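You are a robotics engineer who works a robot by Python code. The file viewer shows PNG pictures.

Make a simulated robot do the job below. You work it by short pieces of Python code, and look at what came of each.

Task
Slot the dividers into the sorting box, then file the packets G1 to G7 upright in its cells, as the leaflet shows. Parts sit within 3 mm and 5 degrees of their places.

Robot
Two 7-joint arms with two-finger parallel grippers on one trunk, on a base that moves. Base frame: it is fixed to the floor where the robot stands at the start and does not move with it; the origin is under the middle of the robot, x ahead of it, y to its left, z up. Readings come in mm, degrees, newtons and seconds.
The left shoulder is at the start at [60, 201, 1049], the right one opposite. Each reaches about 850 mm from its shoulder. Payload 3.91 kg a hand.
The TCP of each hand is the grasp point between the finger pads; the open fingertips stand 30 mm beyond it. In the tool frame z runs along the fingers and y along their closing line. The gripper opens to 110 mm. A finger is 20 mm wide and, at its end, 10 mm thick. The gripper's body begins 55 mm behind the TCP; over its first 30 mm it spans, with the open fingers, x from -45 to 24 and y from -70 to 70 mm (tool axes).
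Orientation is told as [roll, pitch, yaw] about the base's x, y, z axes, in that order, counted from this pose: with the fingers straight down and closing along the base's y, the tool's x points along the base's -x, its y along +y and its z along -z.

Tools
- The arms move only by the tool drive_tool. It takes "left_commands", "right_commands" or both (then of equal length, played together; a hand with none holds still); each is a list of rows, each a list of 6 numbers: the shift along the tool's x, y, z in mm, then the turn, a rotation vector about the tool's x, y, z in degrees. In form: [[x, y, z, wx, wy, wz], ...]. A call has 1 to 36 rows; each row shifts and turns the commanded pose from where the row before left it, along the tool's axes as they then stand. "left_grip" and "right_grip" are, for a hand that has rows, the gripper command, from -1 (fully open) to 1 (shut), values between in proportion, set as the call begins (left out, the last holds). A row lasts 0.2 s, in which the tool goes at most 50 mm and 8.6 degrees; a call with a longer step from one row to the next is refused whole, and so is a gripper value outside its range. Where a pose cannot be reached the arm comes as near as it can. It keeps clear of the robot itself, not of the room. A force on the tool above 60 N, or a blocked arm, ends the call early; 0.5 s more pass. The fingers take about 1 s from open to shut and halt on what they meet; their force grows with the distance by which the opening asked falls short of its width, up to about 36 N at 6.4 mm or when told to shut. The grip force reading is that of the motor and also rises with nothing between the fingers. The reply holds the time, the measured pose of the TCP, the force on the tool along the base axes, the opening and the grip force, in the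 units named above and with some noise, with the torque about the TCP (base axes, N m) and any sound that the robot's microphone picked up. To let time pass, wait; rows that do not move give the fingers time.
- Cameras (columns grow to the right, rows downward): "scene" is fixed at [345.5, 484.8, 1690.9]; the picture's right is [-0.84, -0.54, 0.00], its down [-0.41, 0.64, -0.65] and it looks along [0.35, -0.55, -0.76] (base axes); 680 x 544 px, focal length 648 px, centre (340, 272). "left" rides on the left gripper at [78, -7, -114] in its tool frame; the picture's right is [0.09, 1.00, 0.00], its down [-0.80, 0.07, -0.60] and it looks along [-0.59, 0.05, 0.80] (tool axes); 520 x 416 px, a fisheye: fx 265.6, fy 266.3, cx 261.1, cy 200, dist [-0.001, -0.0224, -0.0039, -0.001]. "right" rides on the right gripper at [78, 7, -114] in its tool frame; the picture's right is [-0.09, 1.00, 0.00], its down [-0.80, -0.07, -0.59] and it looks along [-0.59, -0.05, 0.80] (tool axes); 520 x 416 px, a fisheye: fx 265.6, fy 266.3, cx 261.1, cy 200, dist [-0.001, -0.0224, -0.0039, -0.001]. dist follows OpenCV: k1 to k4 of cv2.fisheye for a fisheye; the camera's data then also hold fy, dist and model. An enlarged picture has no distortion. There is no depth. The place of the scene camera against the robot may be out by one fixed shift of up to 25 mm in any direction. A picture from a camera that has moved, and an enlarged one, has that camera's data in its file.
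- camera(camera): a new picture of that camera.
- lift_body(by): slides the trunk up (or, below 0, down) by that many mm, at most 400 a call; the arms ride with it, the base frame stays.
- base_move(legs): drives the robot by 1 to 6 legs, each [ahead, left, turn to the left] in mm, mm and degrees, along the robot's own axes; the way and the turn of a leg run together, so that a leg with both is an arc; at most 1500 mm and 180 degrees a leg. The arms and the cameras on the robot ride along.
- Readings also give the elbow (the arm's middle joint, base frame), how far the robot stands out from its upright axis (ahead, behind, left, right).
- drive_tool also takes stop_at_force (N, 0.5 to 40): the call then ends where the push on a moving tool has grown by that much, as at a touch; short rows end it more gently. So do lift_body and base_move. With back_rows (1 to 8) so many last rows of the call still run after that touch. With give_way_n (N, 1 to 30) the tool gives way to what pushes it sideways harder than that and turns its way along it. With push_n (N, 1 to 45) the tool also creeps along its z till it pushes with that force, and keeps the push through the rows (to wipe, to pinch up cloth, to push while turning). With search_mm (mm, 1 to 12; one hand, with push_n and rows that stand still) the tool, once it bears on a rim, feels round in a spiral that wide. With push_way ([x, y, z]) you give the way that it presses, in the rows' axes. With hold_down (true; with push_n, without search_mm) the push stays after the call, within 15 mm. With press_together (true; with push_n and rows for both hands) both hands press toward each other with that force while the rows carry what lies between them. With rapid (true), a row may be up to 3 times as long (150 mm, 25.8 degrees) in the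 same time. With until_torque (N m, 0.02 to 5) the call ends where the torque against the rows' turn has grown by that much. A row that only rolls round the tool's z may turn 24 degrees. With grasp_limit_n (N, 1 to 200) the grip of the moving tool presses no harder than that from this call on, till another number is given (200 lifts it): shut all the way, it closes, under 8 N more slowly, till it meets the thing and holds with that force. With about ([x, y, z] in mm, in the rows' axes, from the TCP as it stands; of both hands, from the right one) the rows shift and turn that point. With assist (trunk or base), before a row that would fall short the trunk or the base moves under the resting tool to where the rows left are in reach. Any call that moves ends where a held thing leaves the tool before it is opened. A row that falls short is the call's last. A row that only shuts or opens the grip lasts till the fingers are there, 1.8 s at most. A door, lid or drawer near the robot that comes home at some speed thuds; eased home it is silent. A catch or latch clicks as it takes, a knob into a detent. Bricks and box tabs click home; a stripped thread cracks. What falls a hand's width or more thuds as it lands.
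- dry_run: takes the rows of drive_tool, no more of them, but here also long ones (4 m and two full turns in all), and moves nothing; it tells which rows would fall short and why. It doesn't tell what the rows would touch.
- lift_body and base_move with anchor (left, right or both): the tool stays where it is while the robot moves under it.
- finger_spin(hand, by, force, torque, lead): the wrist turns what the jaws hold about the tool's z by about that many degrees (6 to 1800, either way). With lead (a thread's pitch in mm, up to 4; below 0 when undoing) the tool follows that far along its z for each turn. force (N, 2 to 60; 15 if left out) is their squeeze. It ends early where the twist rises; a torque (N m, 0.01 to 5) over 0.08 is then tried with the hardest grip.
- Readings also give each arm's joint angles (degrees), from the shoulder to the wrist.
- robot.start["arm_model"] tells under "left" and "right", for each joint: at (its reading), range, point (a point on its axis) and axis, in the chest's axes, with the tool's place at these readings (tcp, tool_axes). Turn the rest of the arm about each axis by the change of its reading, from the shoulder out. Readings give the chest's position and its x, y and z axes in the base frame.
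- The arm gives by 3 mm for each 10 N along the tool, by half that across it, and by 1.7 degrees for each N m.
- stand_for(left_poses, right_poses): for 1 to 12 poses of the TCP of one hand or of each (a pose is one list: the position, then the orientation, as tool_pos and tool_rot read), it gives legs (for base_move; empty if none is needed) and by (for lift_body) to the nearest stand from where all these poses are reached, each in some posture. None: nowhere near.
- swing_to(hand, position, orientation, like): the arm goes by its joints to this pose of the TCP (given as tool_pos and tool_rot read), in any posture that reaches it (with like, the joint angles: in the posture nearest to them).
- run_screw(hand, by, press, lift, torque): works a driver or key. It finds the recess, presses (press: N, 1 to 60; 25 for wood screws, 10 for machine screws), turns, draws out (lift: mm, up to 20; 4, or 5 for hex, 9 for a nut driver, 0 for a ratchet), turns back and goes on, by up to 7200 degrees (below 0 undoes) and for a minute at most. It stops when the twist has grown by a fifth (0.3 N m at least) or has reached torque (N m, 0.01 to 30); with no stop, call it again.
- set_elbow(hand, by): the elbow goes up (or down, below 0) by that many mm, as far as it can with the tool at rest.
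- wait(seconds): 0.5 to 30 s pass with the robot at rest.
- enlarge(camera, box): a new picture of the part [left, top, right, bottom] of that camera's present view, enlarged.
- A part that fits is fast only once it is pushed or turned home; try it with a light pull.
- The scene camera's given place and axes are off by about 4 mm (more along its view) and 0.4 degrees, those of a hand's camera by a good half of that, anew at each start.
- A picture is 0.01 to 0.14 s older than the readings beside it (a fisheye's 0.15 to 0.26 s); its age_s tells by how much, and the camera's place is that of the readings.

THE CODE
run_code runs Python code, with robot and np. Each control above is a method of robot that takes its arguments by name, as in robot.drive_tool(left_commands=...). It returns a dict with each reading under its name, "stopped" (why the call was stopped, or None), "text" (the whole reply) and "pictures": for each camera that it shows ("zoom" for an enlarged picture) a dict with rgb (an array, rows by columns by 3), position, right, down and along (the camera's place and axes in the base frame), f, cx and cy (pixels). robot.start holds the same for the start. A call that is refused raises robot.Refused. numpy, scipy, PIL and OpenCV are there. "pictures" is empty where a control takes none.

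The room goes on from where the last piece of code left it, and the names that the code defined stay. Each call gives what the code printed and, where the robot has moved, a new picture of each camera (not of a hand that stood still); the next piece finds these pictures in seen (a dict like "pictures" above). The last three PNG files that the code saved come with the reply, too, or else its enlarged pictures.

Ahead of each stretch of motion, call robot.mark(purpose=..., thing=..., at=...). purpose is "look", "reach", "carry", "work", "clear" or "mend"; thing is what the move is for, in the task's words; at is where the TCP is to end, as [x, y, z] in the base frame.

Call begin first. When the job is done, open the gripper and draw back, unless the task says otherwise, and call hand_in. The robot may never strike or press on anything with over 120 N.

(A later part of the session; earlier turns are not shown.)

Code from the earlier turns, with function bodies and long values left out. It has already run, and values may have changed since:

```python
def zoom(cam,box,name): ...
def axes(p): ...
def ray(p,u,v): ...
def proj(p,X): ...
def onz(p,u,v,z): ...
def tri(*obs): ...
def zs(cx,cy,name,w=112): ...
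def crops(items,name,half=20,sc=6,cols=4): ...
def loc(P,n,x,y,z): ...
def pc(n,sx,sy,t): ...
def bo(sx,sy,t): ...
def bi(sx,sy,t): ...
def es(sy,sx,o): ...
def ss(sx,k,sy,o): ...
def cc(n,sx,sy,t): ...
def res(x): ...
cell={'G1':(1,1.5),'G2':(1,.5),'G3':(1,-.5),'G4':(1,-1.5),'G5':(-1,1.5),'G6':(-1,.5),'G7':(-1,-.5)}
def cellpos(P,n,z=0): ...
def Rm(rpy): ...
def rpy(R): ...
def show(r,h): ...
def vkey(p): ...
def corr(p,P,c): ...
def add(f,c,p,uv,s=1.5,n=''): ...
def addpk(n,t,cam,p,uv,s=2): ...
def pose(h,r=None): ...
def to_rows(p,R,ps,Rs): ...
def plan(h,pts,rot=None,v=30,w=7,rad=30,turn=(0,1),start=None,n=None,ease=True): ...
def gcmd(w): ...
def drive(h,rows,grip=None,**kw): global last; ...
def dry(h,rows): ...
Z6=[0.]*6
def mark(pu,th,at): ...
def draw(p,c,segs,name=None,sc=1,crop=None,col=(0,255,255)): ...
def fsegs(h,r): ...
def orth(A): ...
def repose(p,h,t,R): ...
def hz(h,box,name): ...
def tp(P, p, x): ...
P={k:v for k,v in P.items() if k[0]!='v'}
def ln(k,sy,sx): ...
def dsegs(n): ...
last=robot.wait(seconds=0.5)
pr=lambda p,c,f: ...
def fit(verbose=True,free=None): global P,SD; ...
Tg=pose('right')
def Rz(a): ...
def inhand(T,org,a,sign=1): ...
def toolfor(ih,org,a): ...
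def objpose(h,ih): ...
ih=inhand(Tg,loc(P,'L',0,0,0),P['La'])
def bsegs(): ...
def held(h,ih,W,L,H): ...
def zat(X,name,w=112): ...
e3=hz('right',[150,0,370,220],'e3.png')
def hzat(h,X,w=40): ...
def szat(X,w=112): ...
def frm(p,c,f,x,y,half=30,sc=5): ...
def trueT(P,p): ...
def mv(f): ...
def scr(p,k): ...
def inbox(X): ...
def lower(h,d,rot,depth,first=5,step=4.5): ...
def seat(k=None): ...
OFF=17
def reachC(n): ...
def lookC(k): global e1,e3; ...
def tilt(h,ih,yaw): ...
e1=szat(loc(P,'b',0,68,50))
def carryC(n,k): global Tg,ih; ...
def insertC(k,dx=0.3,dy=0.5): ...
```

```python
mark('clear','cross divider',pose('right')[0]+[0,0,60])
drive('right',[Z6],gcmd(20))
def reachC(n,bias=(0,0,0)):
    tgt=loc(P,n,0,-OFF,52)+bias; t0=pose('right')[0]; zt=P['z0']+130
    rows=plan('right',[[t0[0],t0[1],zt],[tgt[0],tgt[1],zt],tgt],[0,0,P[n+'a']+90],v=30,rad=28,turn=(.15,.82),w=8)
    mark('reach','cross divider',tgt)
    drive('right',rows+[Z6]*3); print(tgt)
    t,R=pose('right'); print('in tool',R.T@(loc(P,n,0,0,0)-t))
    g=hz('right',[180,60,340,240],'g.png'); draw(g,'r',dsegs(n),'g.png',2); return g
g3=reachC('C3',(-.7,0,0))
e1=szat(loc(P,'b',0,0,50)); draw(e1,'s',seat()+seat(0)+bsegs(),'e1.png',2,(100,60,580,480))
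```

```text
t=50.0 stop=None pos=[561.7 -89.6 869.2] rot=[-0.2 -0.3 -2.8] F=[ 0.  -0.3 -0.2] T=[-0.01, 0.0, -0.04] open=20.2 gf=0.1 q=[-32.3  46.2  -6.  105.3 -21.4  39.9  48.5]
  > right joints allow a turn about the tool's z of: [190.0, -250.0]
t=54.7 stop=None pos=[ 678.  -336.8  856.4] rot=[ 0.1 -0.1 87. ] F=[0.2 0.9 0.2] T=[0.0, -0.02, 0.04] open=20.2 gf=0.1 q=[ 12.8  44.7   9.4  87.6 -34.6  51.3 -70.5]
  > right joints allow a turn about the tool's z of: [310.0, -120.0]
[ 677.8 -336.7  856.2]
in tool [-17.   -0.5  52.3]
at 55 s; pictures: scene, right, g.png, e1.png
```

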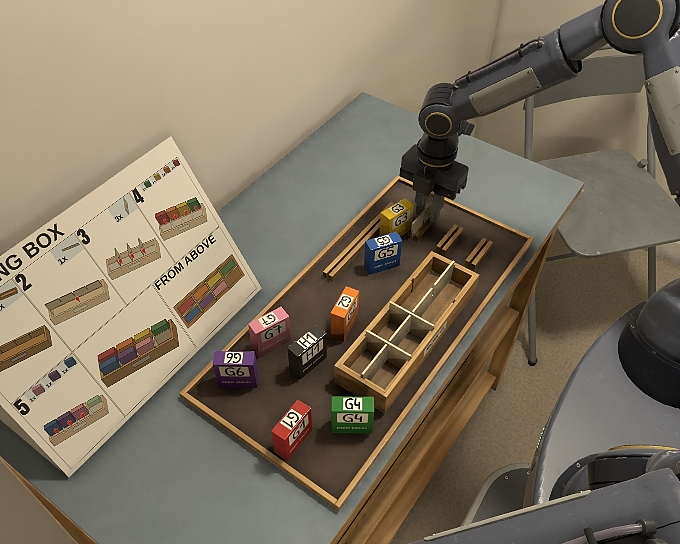

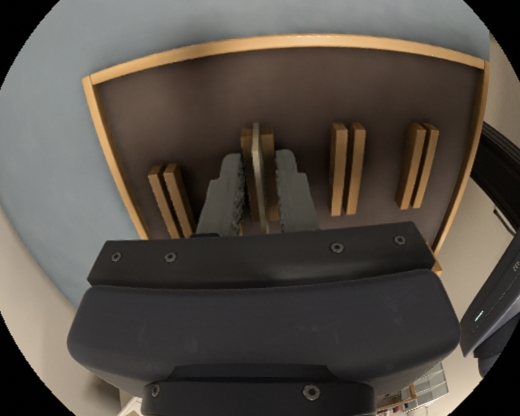

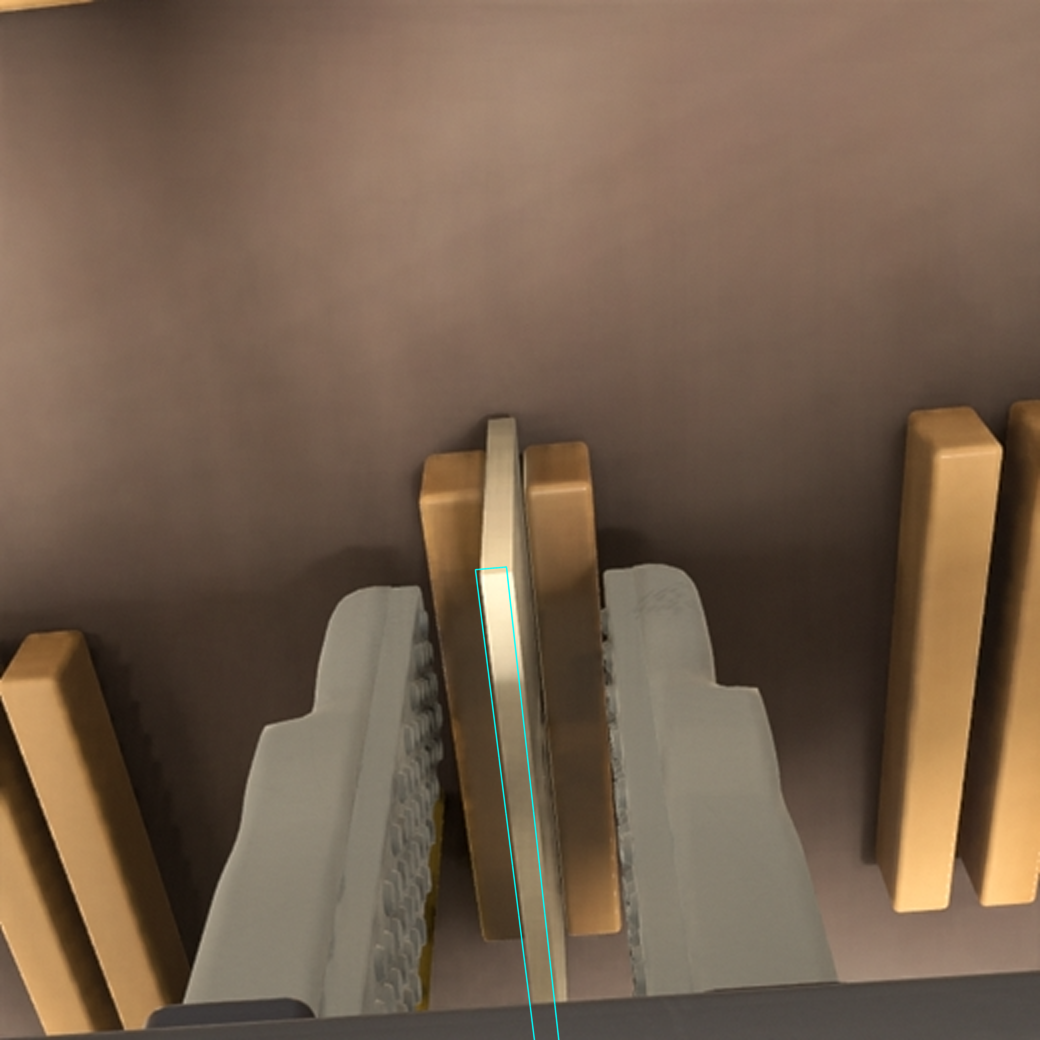

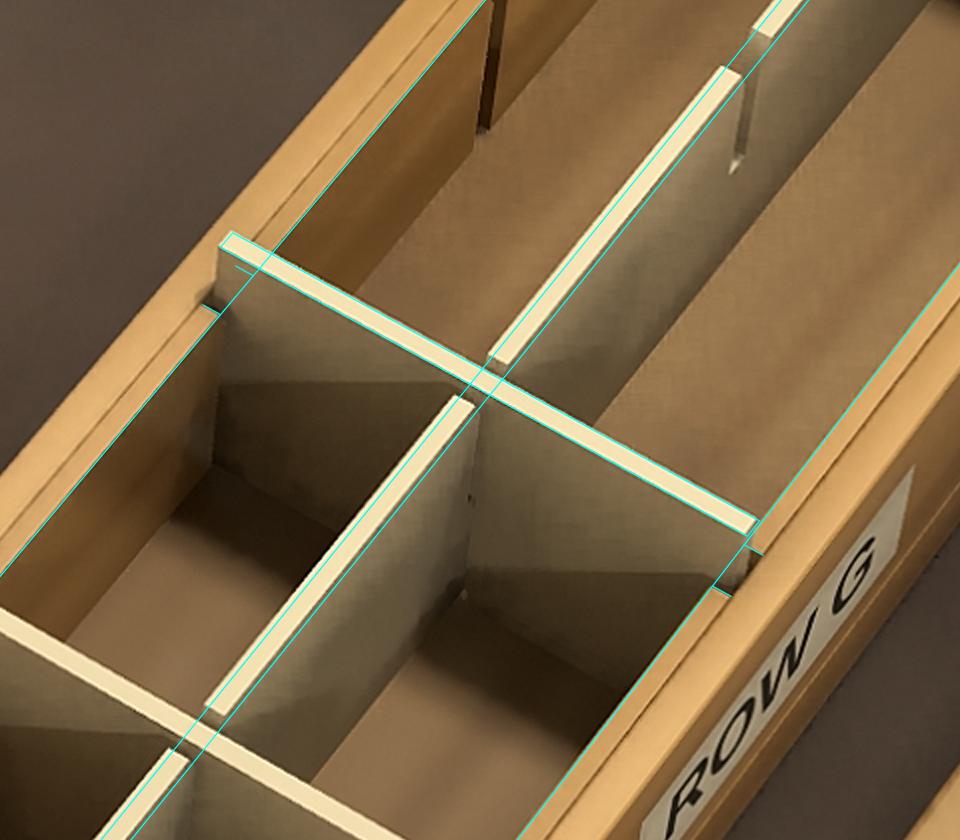

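```python
carryC('C3',-1); lookC(-1)
```

```text
t=55.5 stop=None pos=[ 678.7 -337.7  857. ] rot=[ 0.2 -0.1 87. ] F=[-0.7  0.5  1.7] T=[0.01, 0.03, 0.02] open=2.0 gf=35.8 q=[ 12.8  44.8   9.4  87.4 -34.6  51.5 -70.5]
  > right joints allow a turn about the tool's z of: [310.0, -120.0]
[-17.9   0.   52.9]
t=60.3 stop=None pos=[ 558.3 -156.2  921. ] rot=[ 0.  -0.2 -2.2] F=[ 0.   0.4 -0.6] T=[0.0, 0.02, 0.02] open=2.0 gf=36.2 q=[-25.3  33.3  -4.4 110.4 -23.   46.2  41.2]
  > right joints allow a turn about the tool's z of: [200.0, -240.0]
20 (array([ -0.6, -67.2,  64. ]), array([  0.1,   0. , -89.5]))
at 60 s; pictures: scene, right, e1.png, e3.png
```

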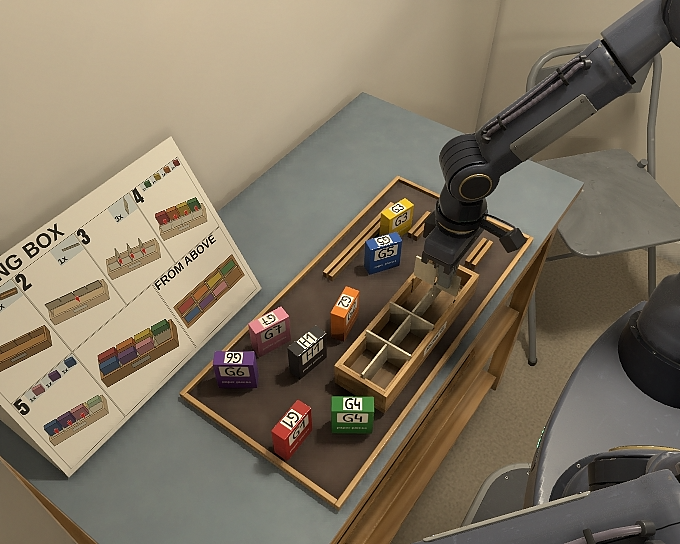

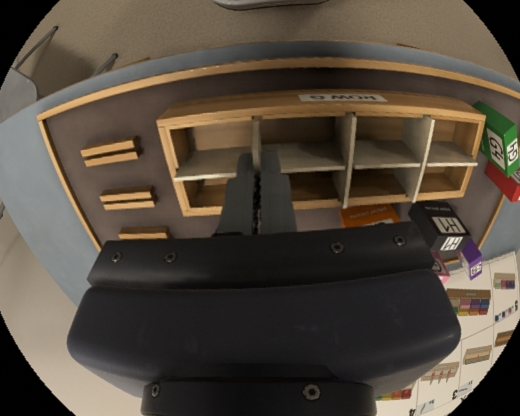

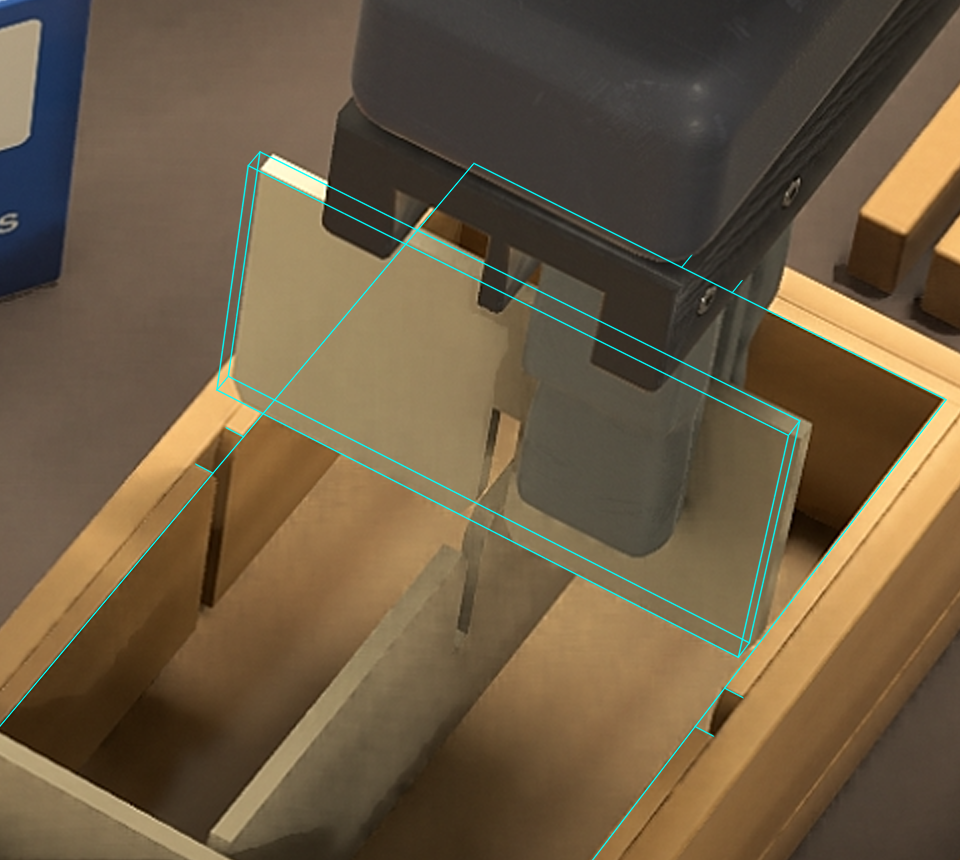

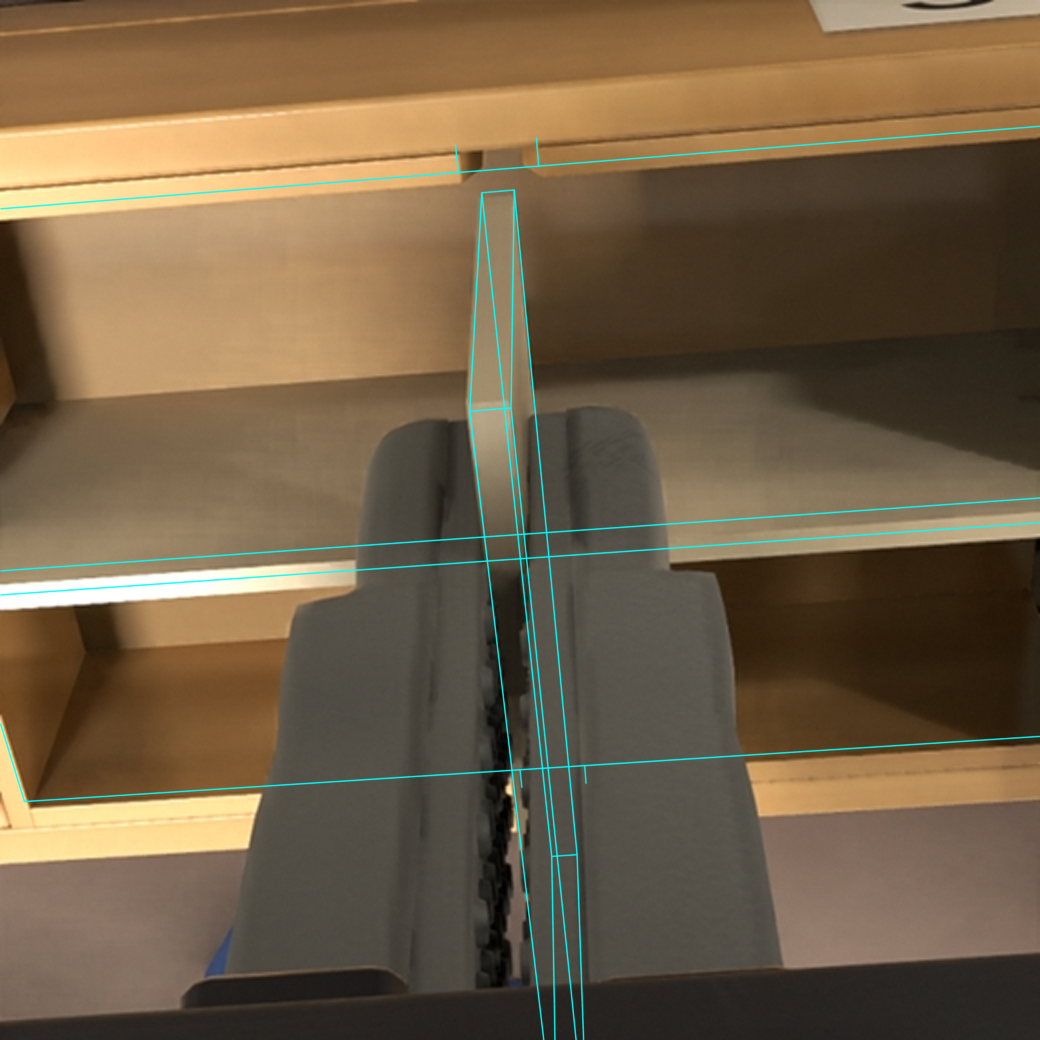

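```python
insertC(-1,dx=1.7,dy=0.7)
```

```text
(np.float64(2.3106580682676774), np.float64(-0.06560725703248238)) [ 0.  -0.1  0.5]
t=63.4 stop=stopped in row 12 (right hand): the force on the tool changed by as much as was asked; the commanded pose now lies on the row's line, as far along as the tool got pos=[ 562.8 -155.9  869.7] rot=[-0.2 -0.2 -2.8] F=[1.1 0.2 0.4] T=[-0.02, 0.01, 0.04] open=2.0 gf=35.9 q=[-23.2  40.3  -5.  111.1 -26.1  38.3  43.9]
  > right joints allow a turn about the tool's z of: [200.0, -250.0]
  > stopped in row 12 (right hand): the force on the tool changed by as much as was asked; the commanded pose now lies on the row's line, as far along as the tool got
(array([  3.9, -67. ,  12.7]), array([  0.1,  -0.2, -90.1]))
at 63 s; pictures: scene, right
```

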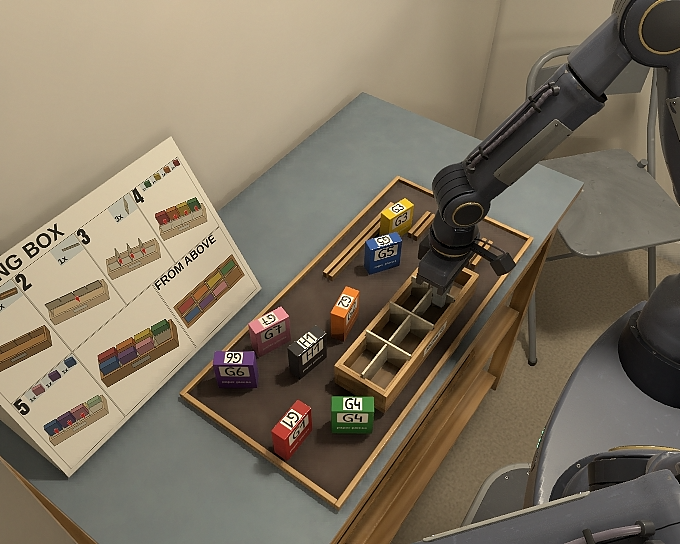

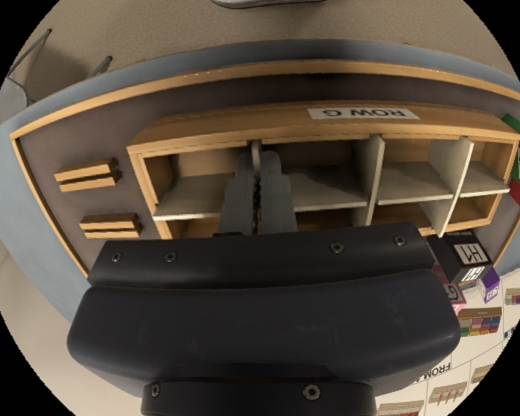

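```python
mark('clear','cross divider',pose('right')[0]+[0,0,70])
drive('right',[Z6],gcmd(44))
GZ=81
def rowsP(h,n,sign=1):
    tgt=loc(P,n,0,0,GZ); t0=pose(h)[0]; zt=P['z0']+145
    return plan(h,[[t0[0],t0[1],zt],[tgt[0],tgt[1],zt],tgt],[0,0,P[n+'a']+90*sign],v=32,rad=28,turn=(.14,.84),w=8),tgt
rows,tgt=rowsP('right','G1'); print(len(rows))
dry('right',rows+[[0,0,-40,0,0,0]]*3)
```

```text
t=64.1 stop=None pos=[ 560.8 -156.5  868.8] rot=[-0.1 -0.3 -2.8] F=[-0.7 -0.2 -0.4] T=[0.02, -0.03, 0.02] open=43.9 gf=0.2 q=[-23.2  40.4  -5.1 111.2 -26.2  37.9  43.9]
  > right joints allow a turn about the tool's z of: [200.0, -250.0]
20
every row is in reach
at 64 s; pictures: scene, right
```

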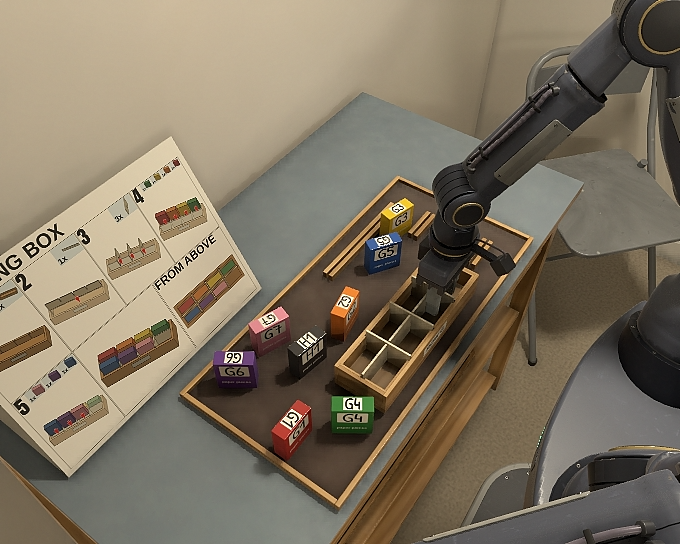

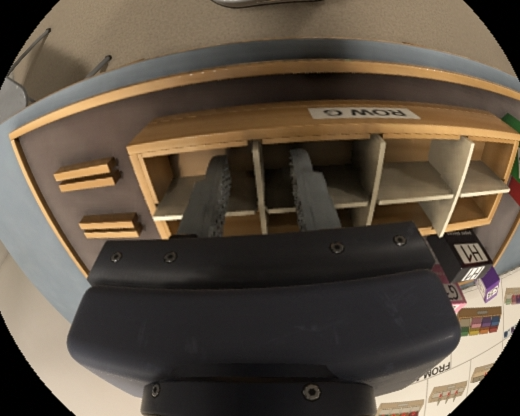

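```python
def psegs(n):
    c=[(-1,-1),(1,-1),(1,1),(-1,1),(-1,-1)]
    return [[pc(n,x,y,1)(P) for x,y in c]]+[[pc(n,x,y,0)(P),pc(n,x,y,1)(P)] for x,y in c[:4]]
def reachP(h,n,sign=1,grip=None,rows=None):
    r,tgt=rowsP(h,n,sign); rows=rows or r
    mark('reach','packet '+n,tgt)
    drive(h,rows+[Z6]*3,grip); print(tgt)
    t,R=pose(h); print('in tool',R.T@(loc(P,n,0,0,0)-t))
    g=hz(h,[170,70,350,250],'g.png'); draw(g,h[0],psegs(n),'g.png',2); return g
g=reachP('right','G1')
e1=szat(loc(P,'b',0,0,45),200); draw(e1,'s',seat()+seat(0)+seat(1)+seat(-1)+bsegs(),'e1.png',2)
```

```text
t=68.8 stop=None pos=[630.1 165.  886.2] rot=[ 0.1  0.1 87.5] F=[0.3 0.5 0.2] T=[0.01, 0.03, 0.02] open=43.9 gf=0.0 q=[-39.4  81.3  18.4  41.9 -33.5  75.8 -29.2]
  > right joints allow a turn about the tool's z of: [220.0, -150.0]
[629.4 164.9 885.2]
in tool [ 0.   0.5 82. ]
at 69 s; pictures: scene, right, g.png, e1.png
```

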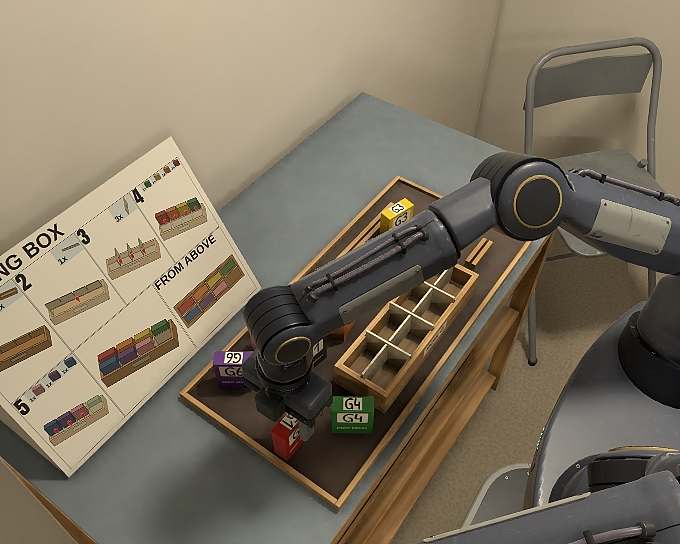

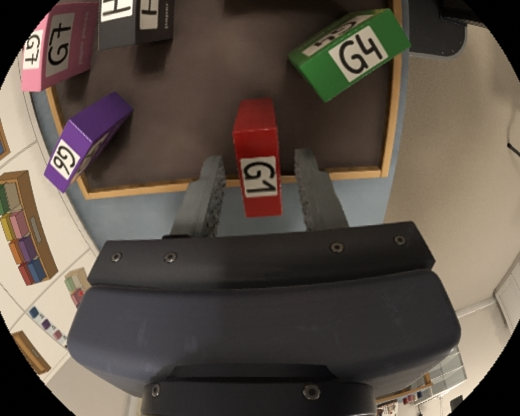

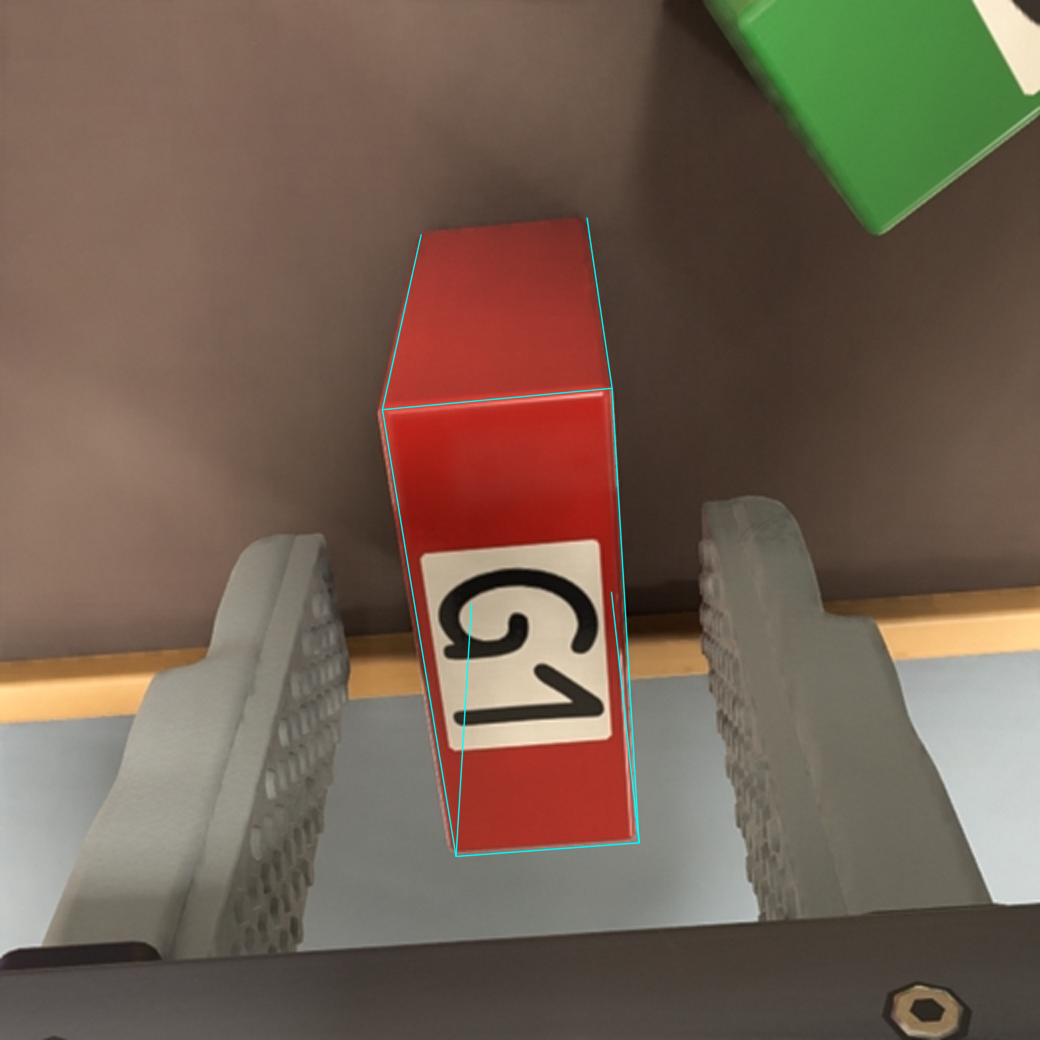

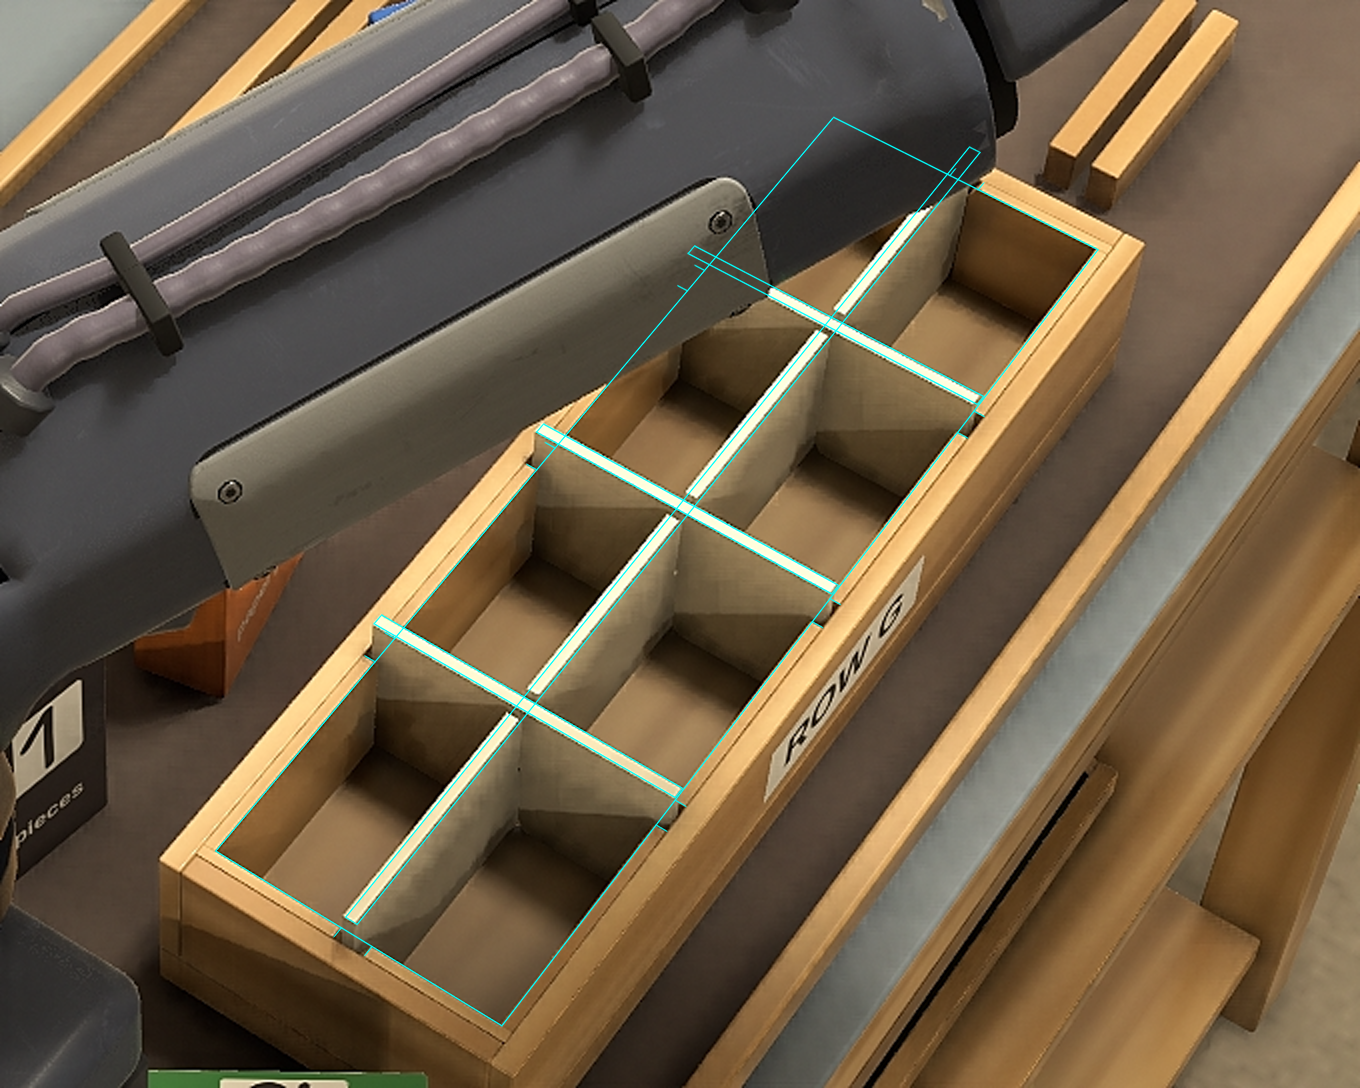

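```python
P['pW'],P['pL']=23.8,59.8
def cellxy(n): return cell[n][0]*19.9,cell[n][1]*P['pitch']
def carryP(h,n,sign=1):
    global ih,Tg
    t,R=pose(h); y=float((R.T@(loc(P,n,0,0,58)-t))[1])
    drive(h,[[0,y,0,0,0,0]]+[Z6]*6 if abs(y)>1.6 else [Z6],1.0,grasp_limit_n=16); Tg=pose(h)
    assert 20<last[h+'_opening']<26 and last[h+'_grip_force']>8
    ih=inhand(((t+Tg[0])/2,Tg[1]),loc(P,n,0,0,0),P[n+'a'],sign); print(ih[0])
    tgt,Rt=toolfor(ih,loc(P,'b',*cellxy(n),66),P['ba']); t0=Tg[0]
    rows=plan(h,[t0+[0,0,115],[tgt[0],tgt[1],t0[2]+115],tgt],Rt,v=27,w=8,rad=25,turn=(.25,.8))
    mark('carry','packet '+n,toolfor(ih,loc(P,'b',*cellxy(n),P['bF']),P['ba'])[0])
    drive(h,rows+[Z6]*3); print(len(rows),objpose(h,ih),cellxy(n))
def grid(): return seat()+seat(0)+seat(1)+seat(-1)+bsegs()
def lookP(h,n):
    global e1,e3
    sg=held(h,ih,P['pW'],P['pL'],P['pH'])
    e1=szat(loc(P,'b',*cellxy(n),85)); draw(e1,'s',sg,'e1.png',2,(120,60,560,480))
    e3=hz(h,[170,60,350,240],'e3.png'); draw(e3,h[0],sg+grid(),'e3.png',2)
carryP('right','G1'); lookP('right','G1')
```

```text
t=71.1 stop=None pos=[629.8 164.8 885.9] rot=[-0.3  0.  87.5] F=[ 0.6 -0.3 -0.1] T=[0.03, 0.02, -0.03] open=22.8 gf=14.0 q=[-39.4  81.   18.3  42.6 -33.6  75.1 -28.9]
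  > right joints allow a turn about the tool's z of: [220.0, -150.0]
[ 0.   0.  81.9]
t=74.5 stop=None pos=[607.4  10.2 954.2] rot=[ 0.4 -0.1 87.6] F=[ 0.  -0.1 -0.2] T=[0.0, 0.02, -0.03] open=22.8 gf=13.6 q=[-25.7  52.9  19.8  80.1 -33.5  67.1 -29.4]
  > right joints allow a turn about the tool's z of: [260.0, -160.0]
14 (array([ 21.9, 101.3,  68.2]), array([0.1, 0.4, 0.3])) (19.9, np.float64(101.88868790466552))
at 75 s; pictures: scene, right, e1.png, e3.png
```

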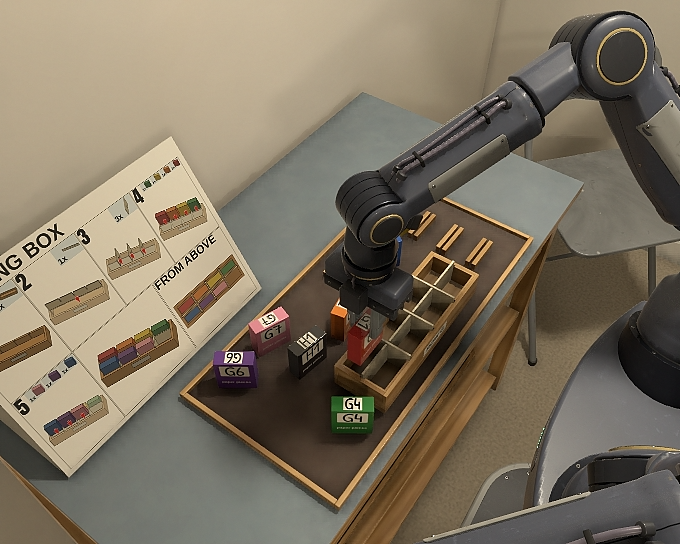

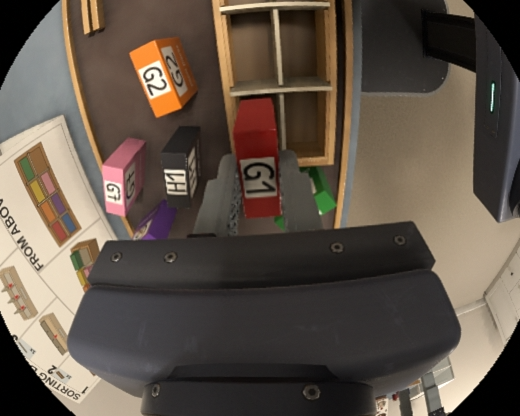

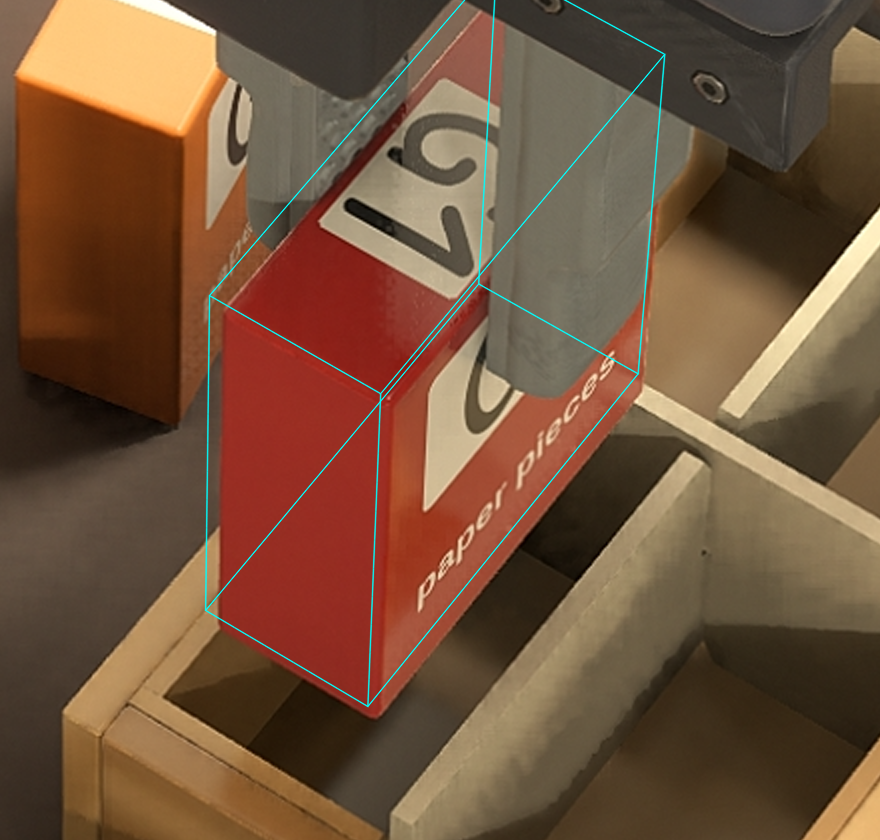

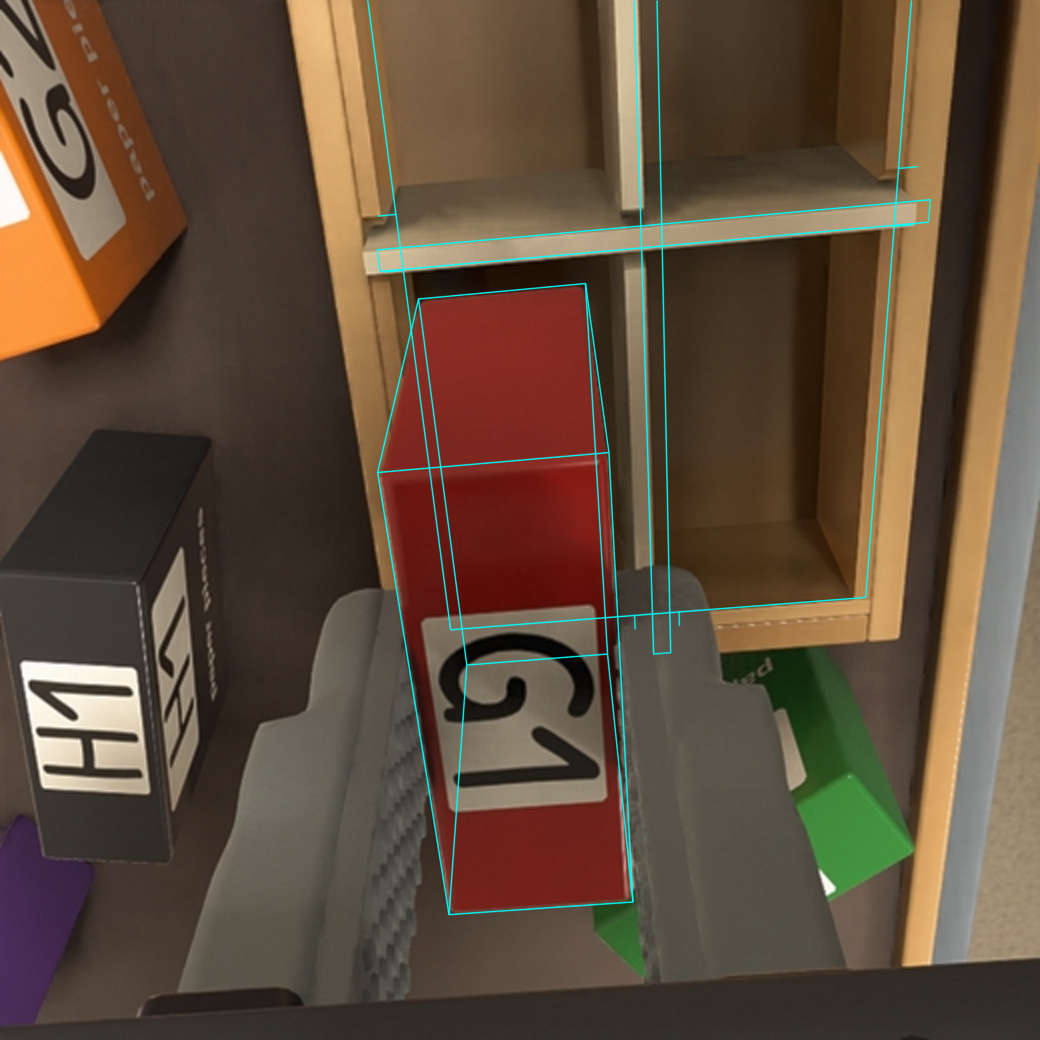

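```python
def setP(h,n,dx,dy,rot=(0,0,0),depth=56):
    drive(h,lower(h,(dx,dy),rot,depth,first=5,step=5),stop_at_force=4)
    print(objpose(h,ih),cellxy(n)); lookS(n)
def goal(n):
    c=[(-1,-1),(1,-1),(1,1),(-1,1),(-1,-1)]
    return [[loc(P,'b',cell[n][0]*19.5+.2+x*P['pW']/2,cell[n][1]*P['pitch']+.1+y*P['pL']/2,P['bF']+P['pH']) for x,y in c]]
def lookS(n):
    global e1
    e1=szat(loc(P,'b',*cellxy(n),65)); draw(e1,'s',goal(n)+bsegs(),'e1.png',2,(120,60,560,480))
setP('right','G1',0,0.8,(0,-.3,-.2))
```

```text
t=77.7 stop=stopped in row 12 (right hand): the force on the tool changed by as much as was asked; the commanded pose now lies on the row's line, as far along as the tool got pos=[605.3  11.7 899.8] rot=[ 0.   0.1 87.4] F=[ 0.4  0.2 -0.2] T=[-0.02, 0.03, 0.02] open=22.8 gf=14.0 q=[-25.3  57.5  17.4  82.3 -35.9  60.1 -27.3]
  > right joints allow a turn about the tool's z of: [260.0, -160.0]
  > stopped in row 12 (right hand): the force on the tool changed by as much as was asked; the commanded pose now lies on the row's line, as far along as the tool got
(array([ 20.3, 102.4,  13.8]), array([-0.1,  0. ,  0.1])) (19.9, np.float64(101.88868790466552))
at 78 s; pictures: scene, right, e1.png
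```

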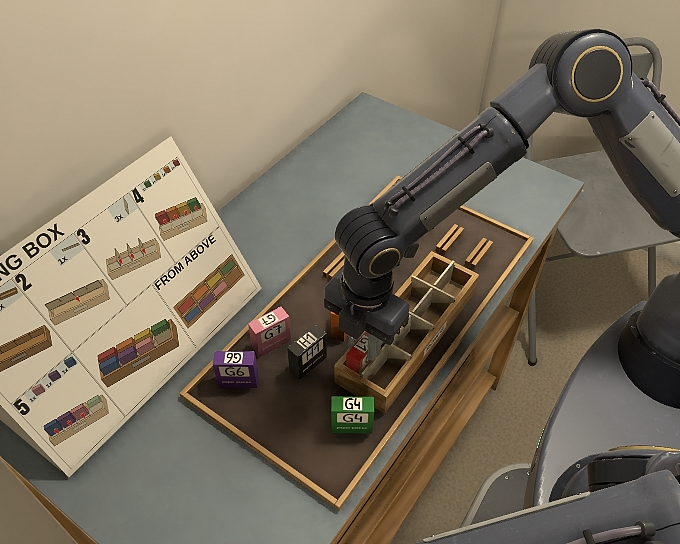

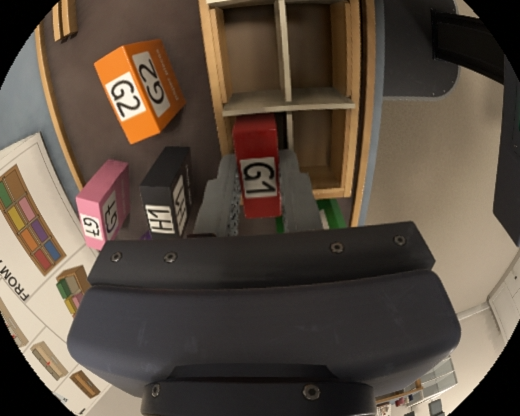

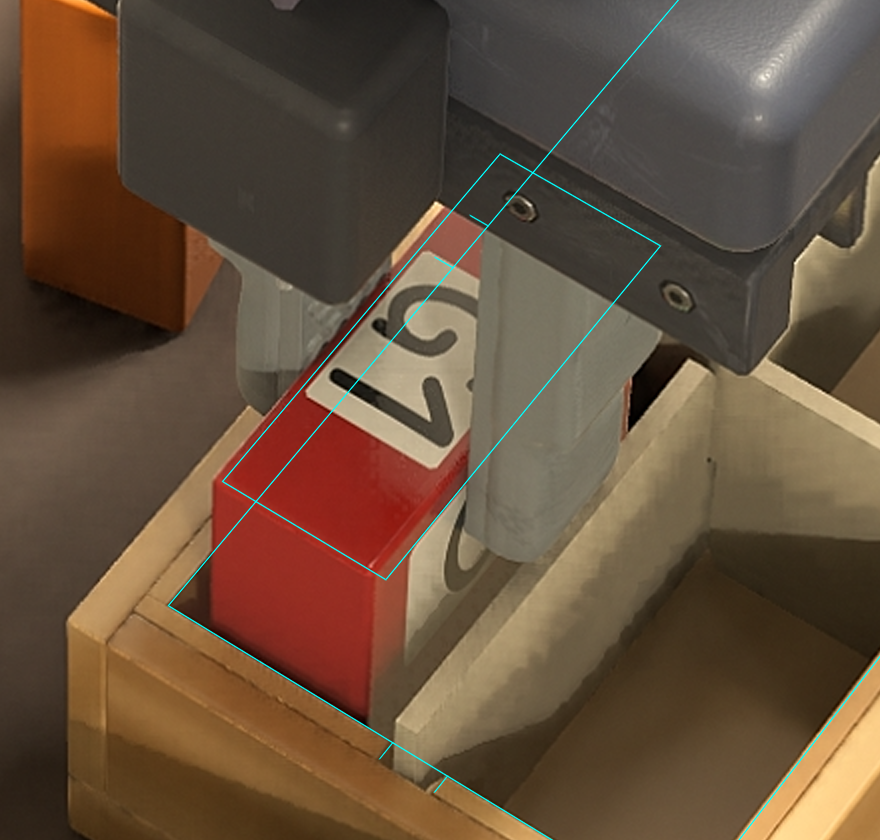

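```python
def letgo(h,n,w=44):
    mark('clear','packet '+n,pose(h)[0]+[0,0,50]); drive(h,[Z6],gcmd(w))
letgo('right','G1'); g=reachP('right','G2'); lookS('G1')
```

```text
t=78.5 stop=None pos=[605.3  11.8 899.4] rot=[ 0.1  0.1 87.4] F=[-0.4  0.   0.4] T=[-0.01, -0.03, -0.01] open=43.8 gf=0.2 q=[-25.3  57.5  17.4  82.4 -36.   60.1 -27.3]
  > right joints allow a turn about the tool's z of: [260.0, -160.0]
t=80.5 stop=None pos=[678.2 -49.5 886.3] rot=[-0.4  0.1 98.7] F=[ 0.3  0.4 -0.4] T=[-0.01, 0.01, 0.0] open=43.8 gf=0.0 q=[-15.7  60.   17.9  74.7 -38.6  62.2 -49.5]
  > right joints allow a turn about the tool's z of: [270.0, -130.0]
[678.3 -48.7 885.2]
in tool [-1.   0.4 82.1]
at 81 s; pictures: scene, right, g.png, e1.png
```

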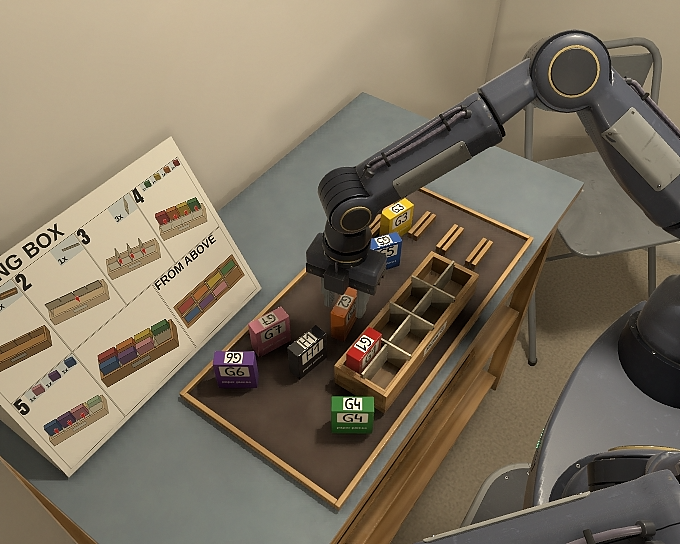

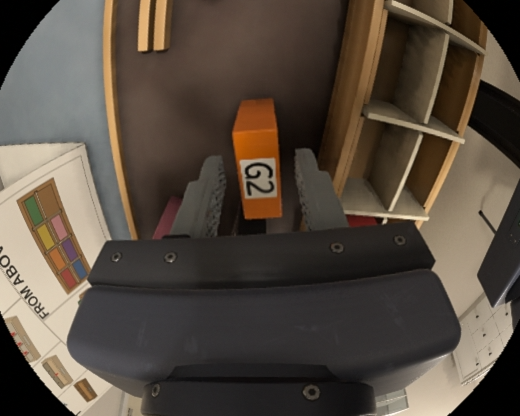

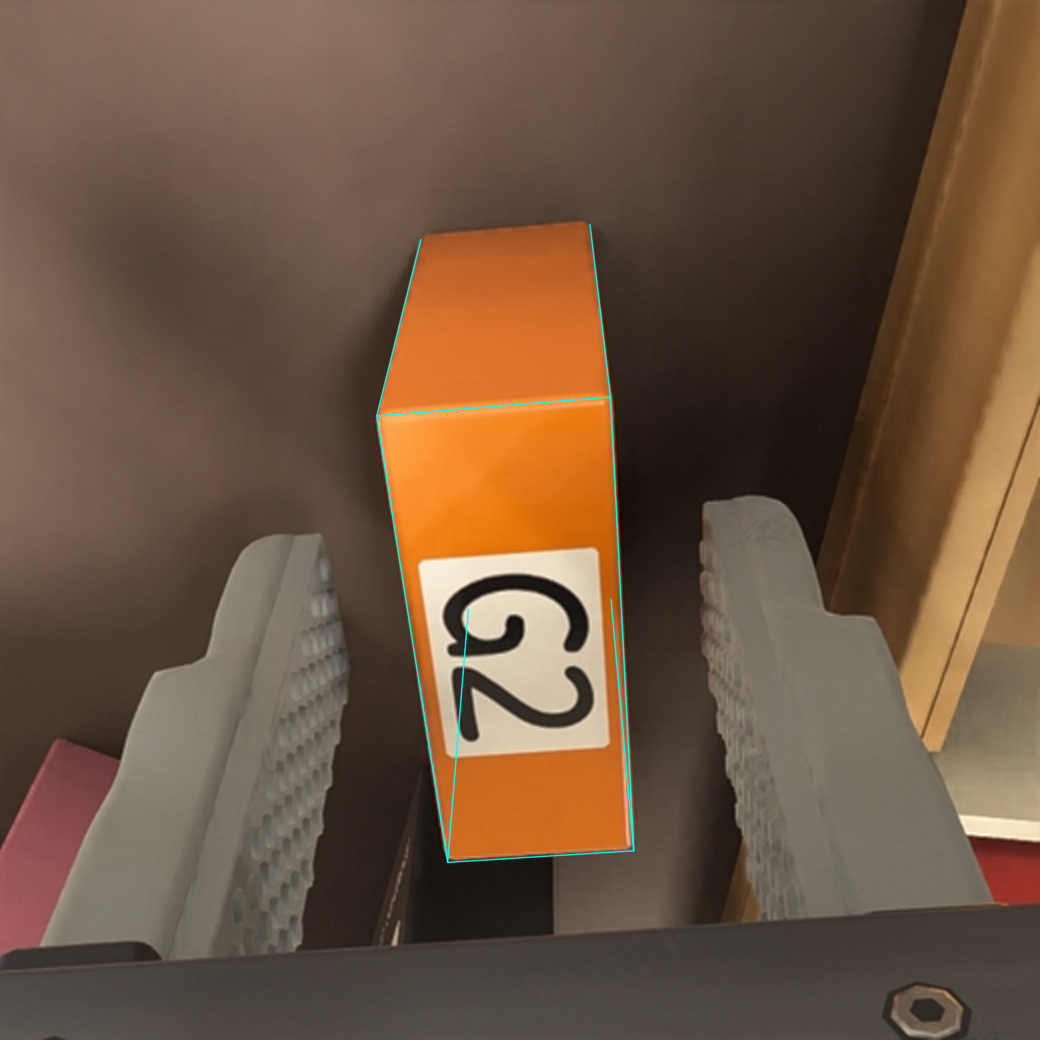

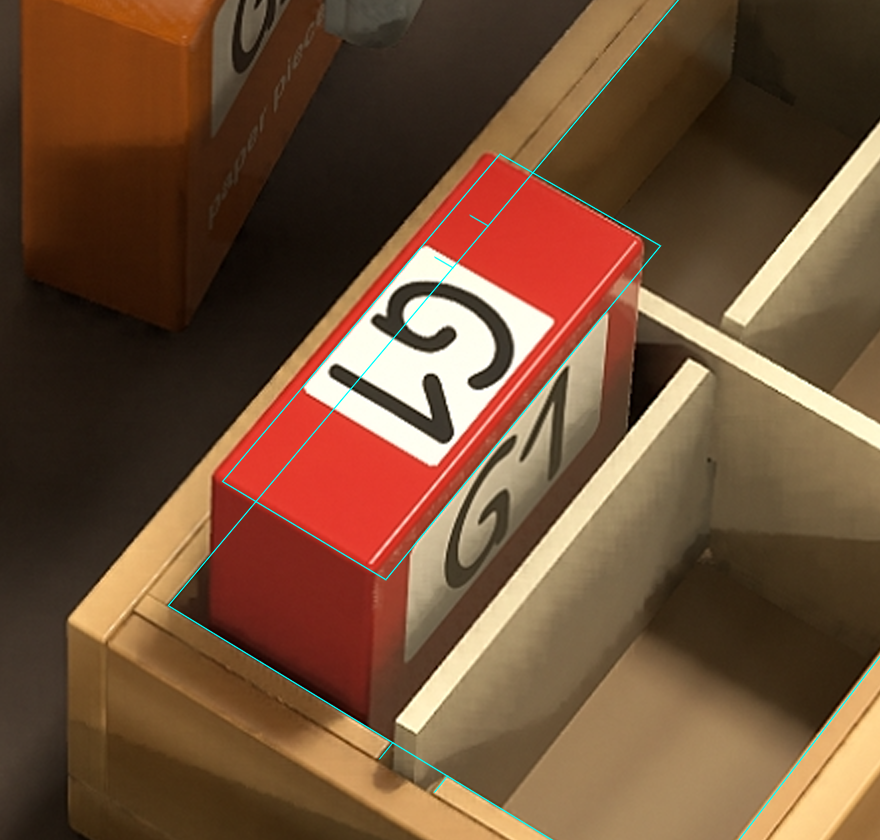

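```python
def cellxy(n): return cell[n][0]*19.5,cell[n][1]*P['pitch']
carryP('right','G2'); lookP('right','G2')
```

```text
t=82.7 stop=None pos=[678.5 -49.2 886.3] rot=[-0.2 -0.2 98.6] F=[0.4 0.  0.1] T=[0.02, -0.02, 0.01] open=22.6 gf=14.3 q=[-15.6  60.1  18.   74.4 -38.4  62.4 -49.7]
  > right joints allow a turn about the tool's z of: [270.0, -130.0]
[-0.4  0.  82.1]
t=85.4 stop=None pos=[600.2 -56.6 953.2] rot=[ 0.1  0.1 87.2] F=[-0.4  0.2  0.2] T=[0.0, -0.02, -0.01] open=22.6 gf=14.2 q=[-19.1  45.1  19.2  90.5 -34.   63.2 -32.6]
  > right joints allow a turn about the tool's z of: [270.0, -160.0]
10 (array([18.3, 34.4, 66.9]), array([-0.3,  0.1, -0.1])) (19.5, np.float64(33.96289596822184))
at 85 s; pictures: scene, right, e1.png, e3.png
```

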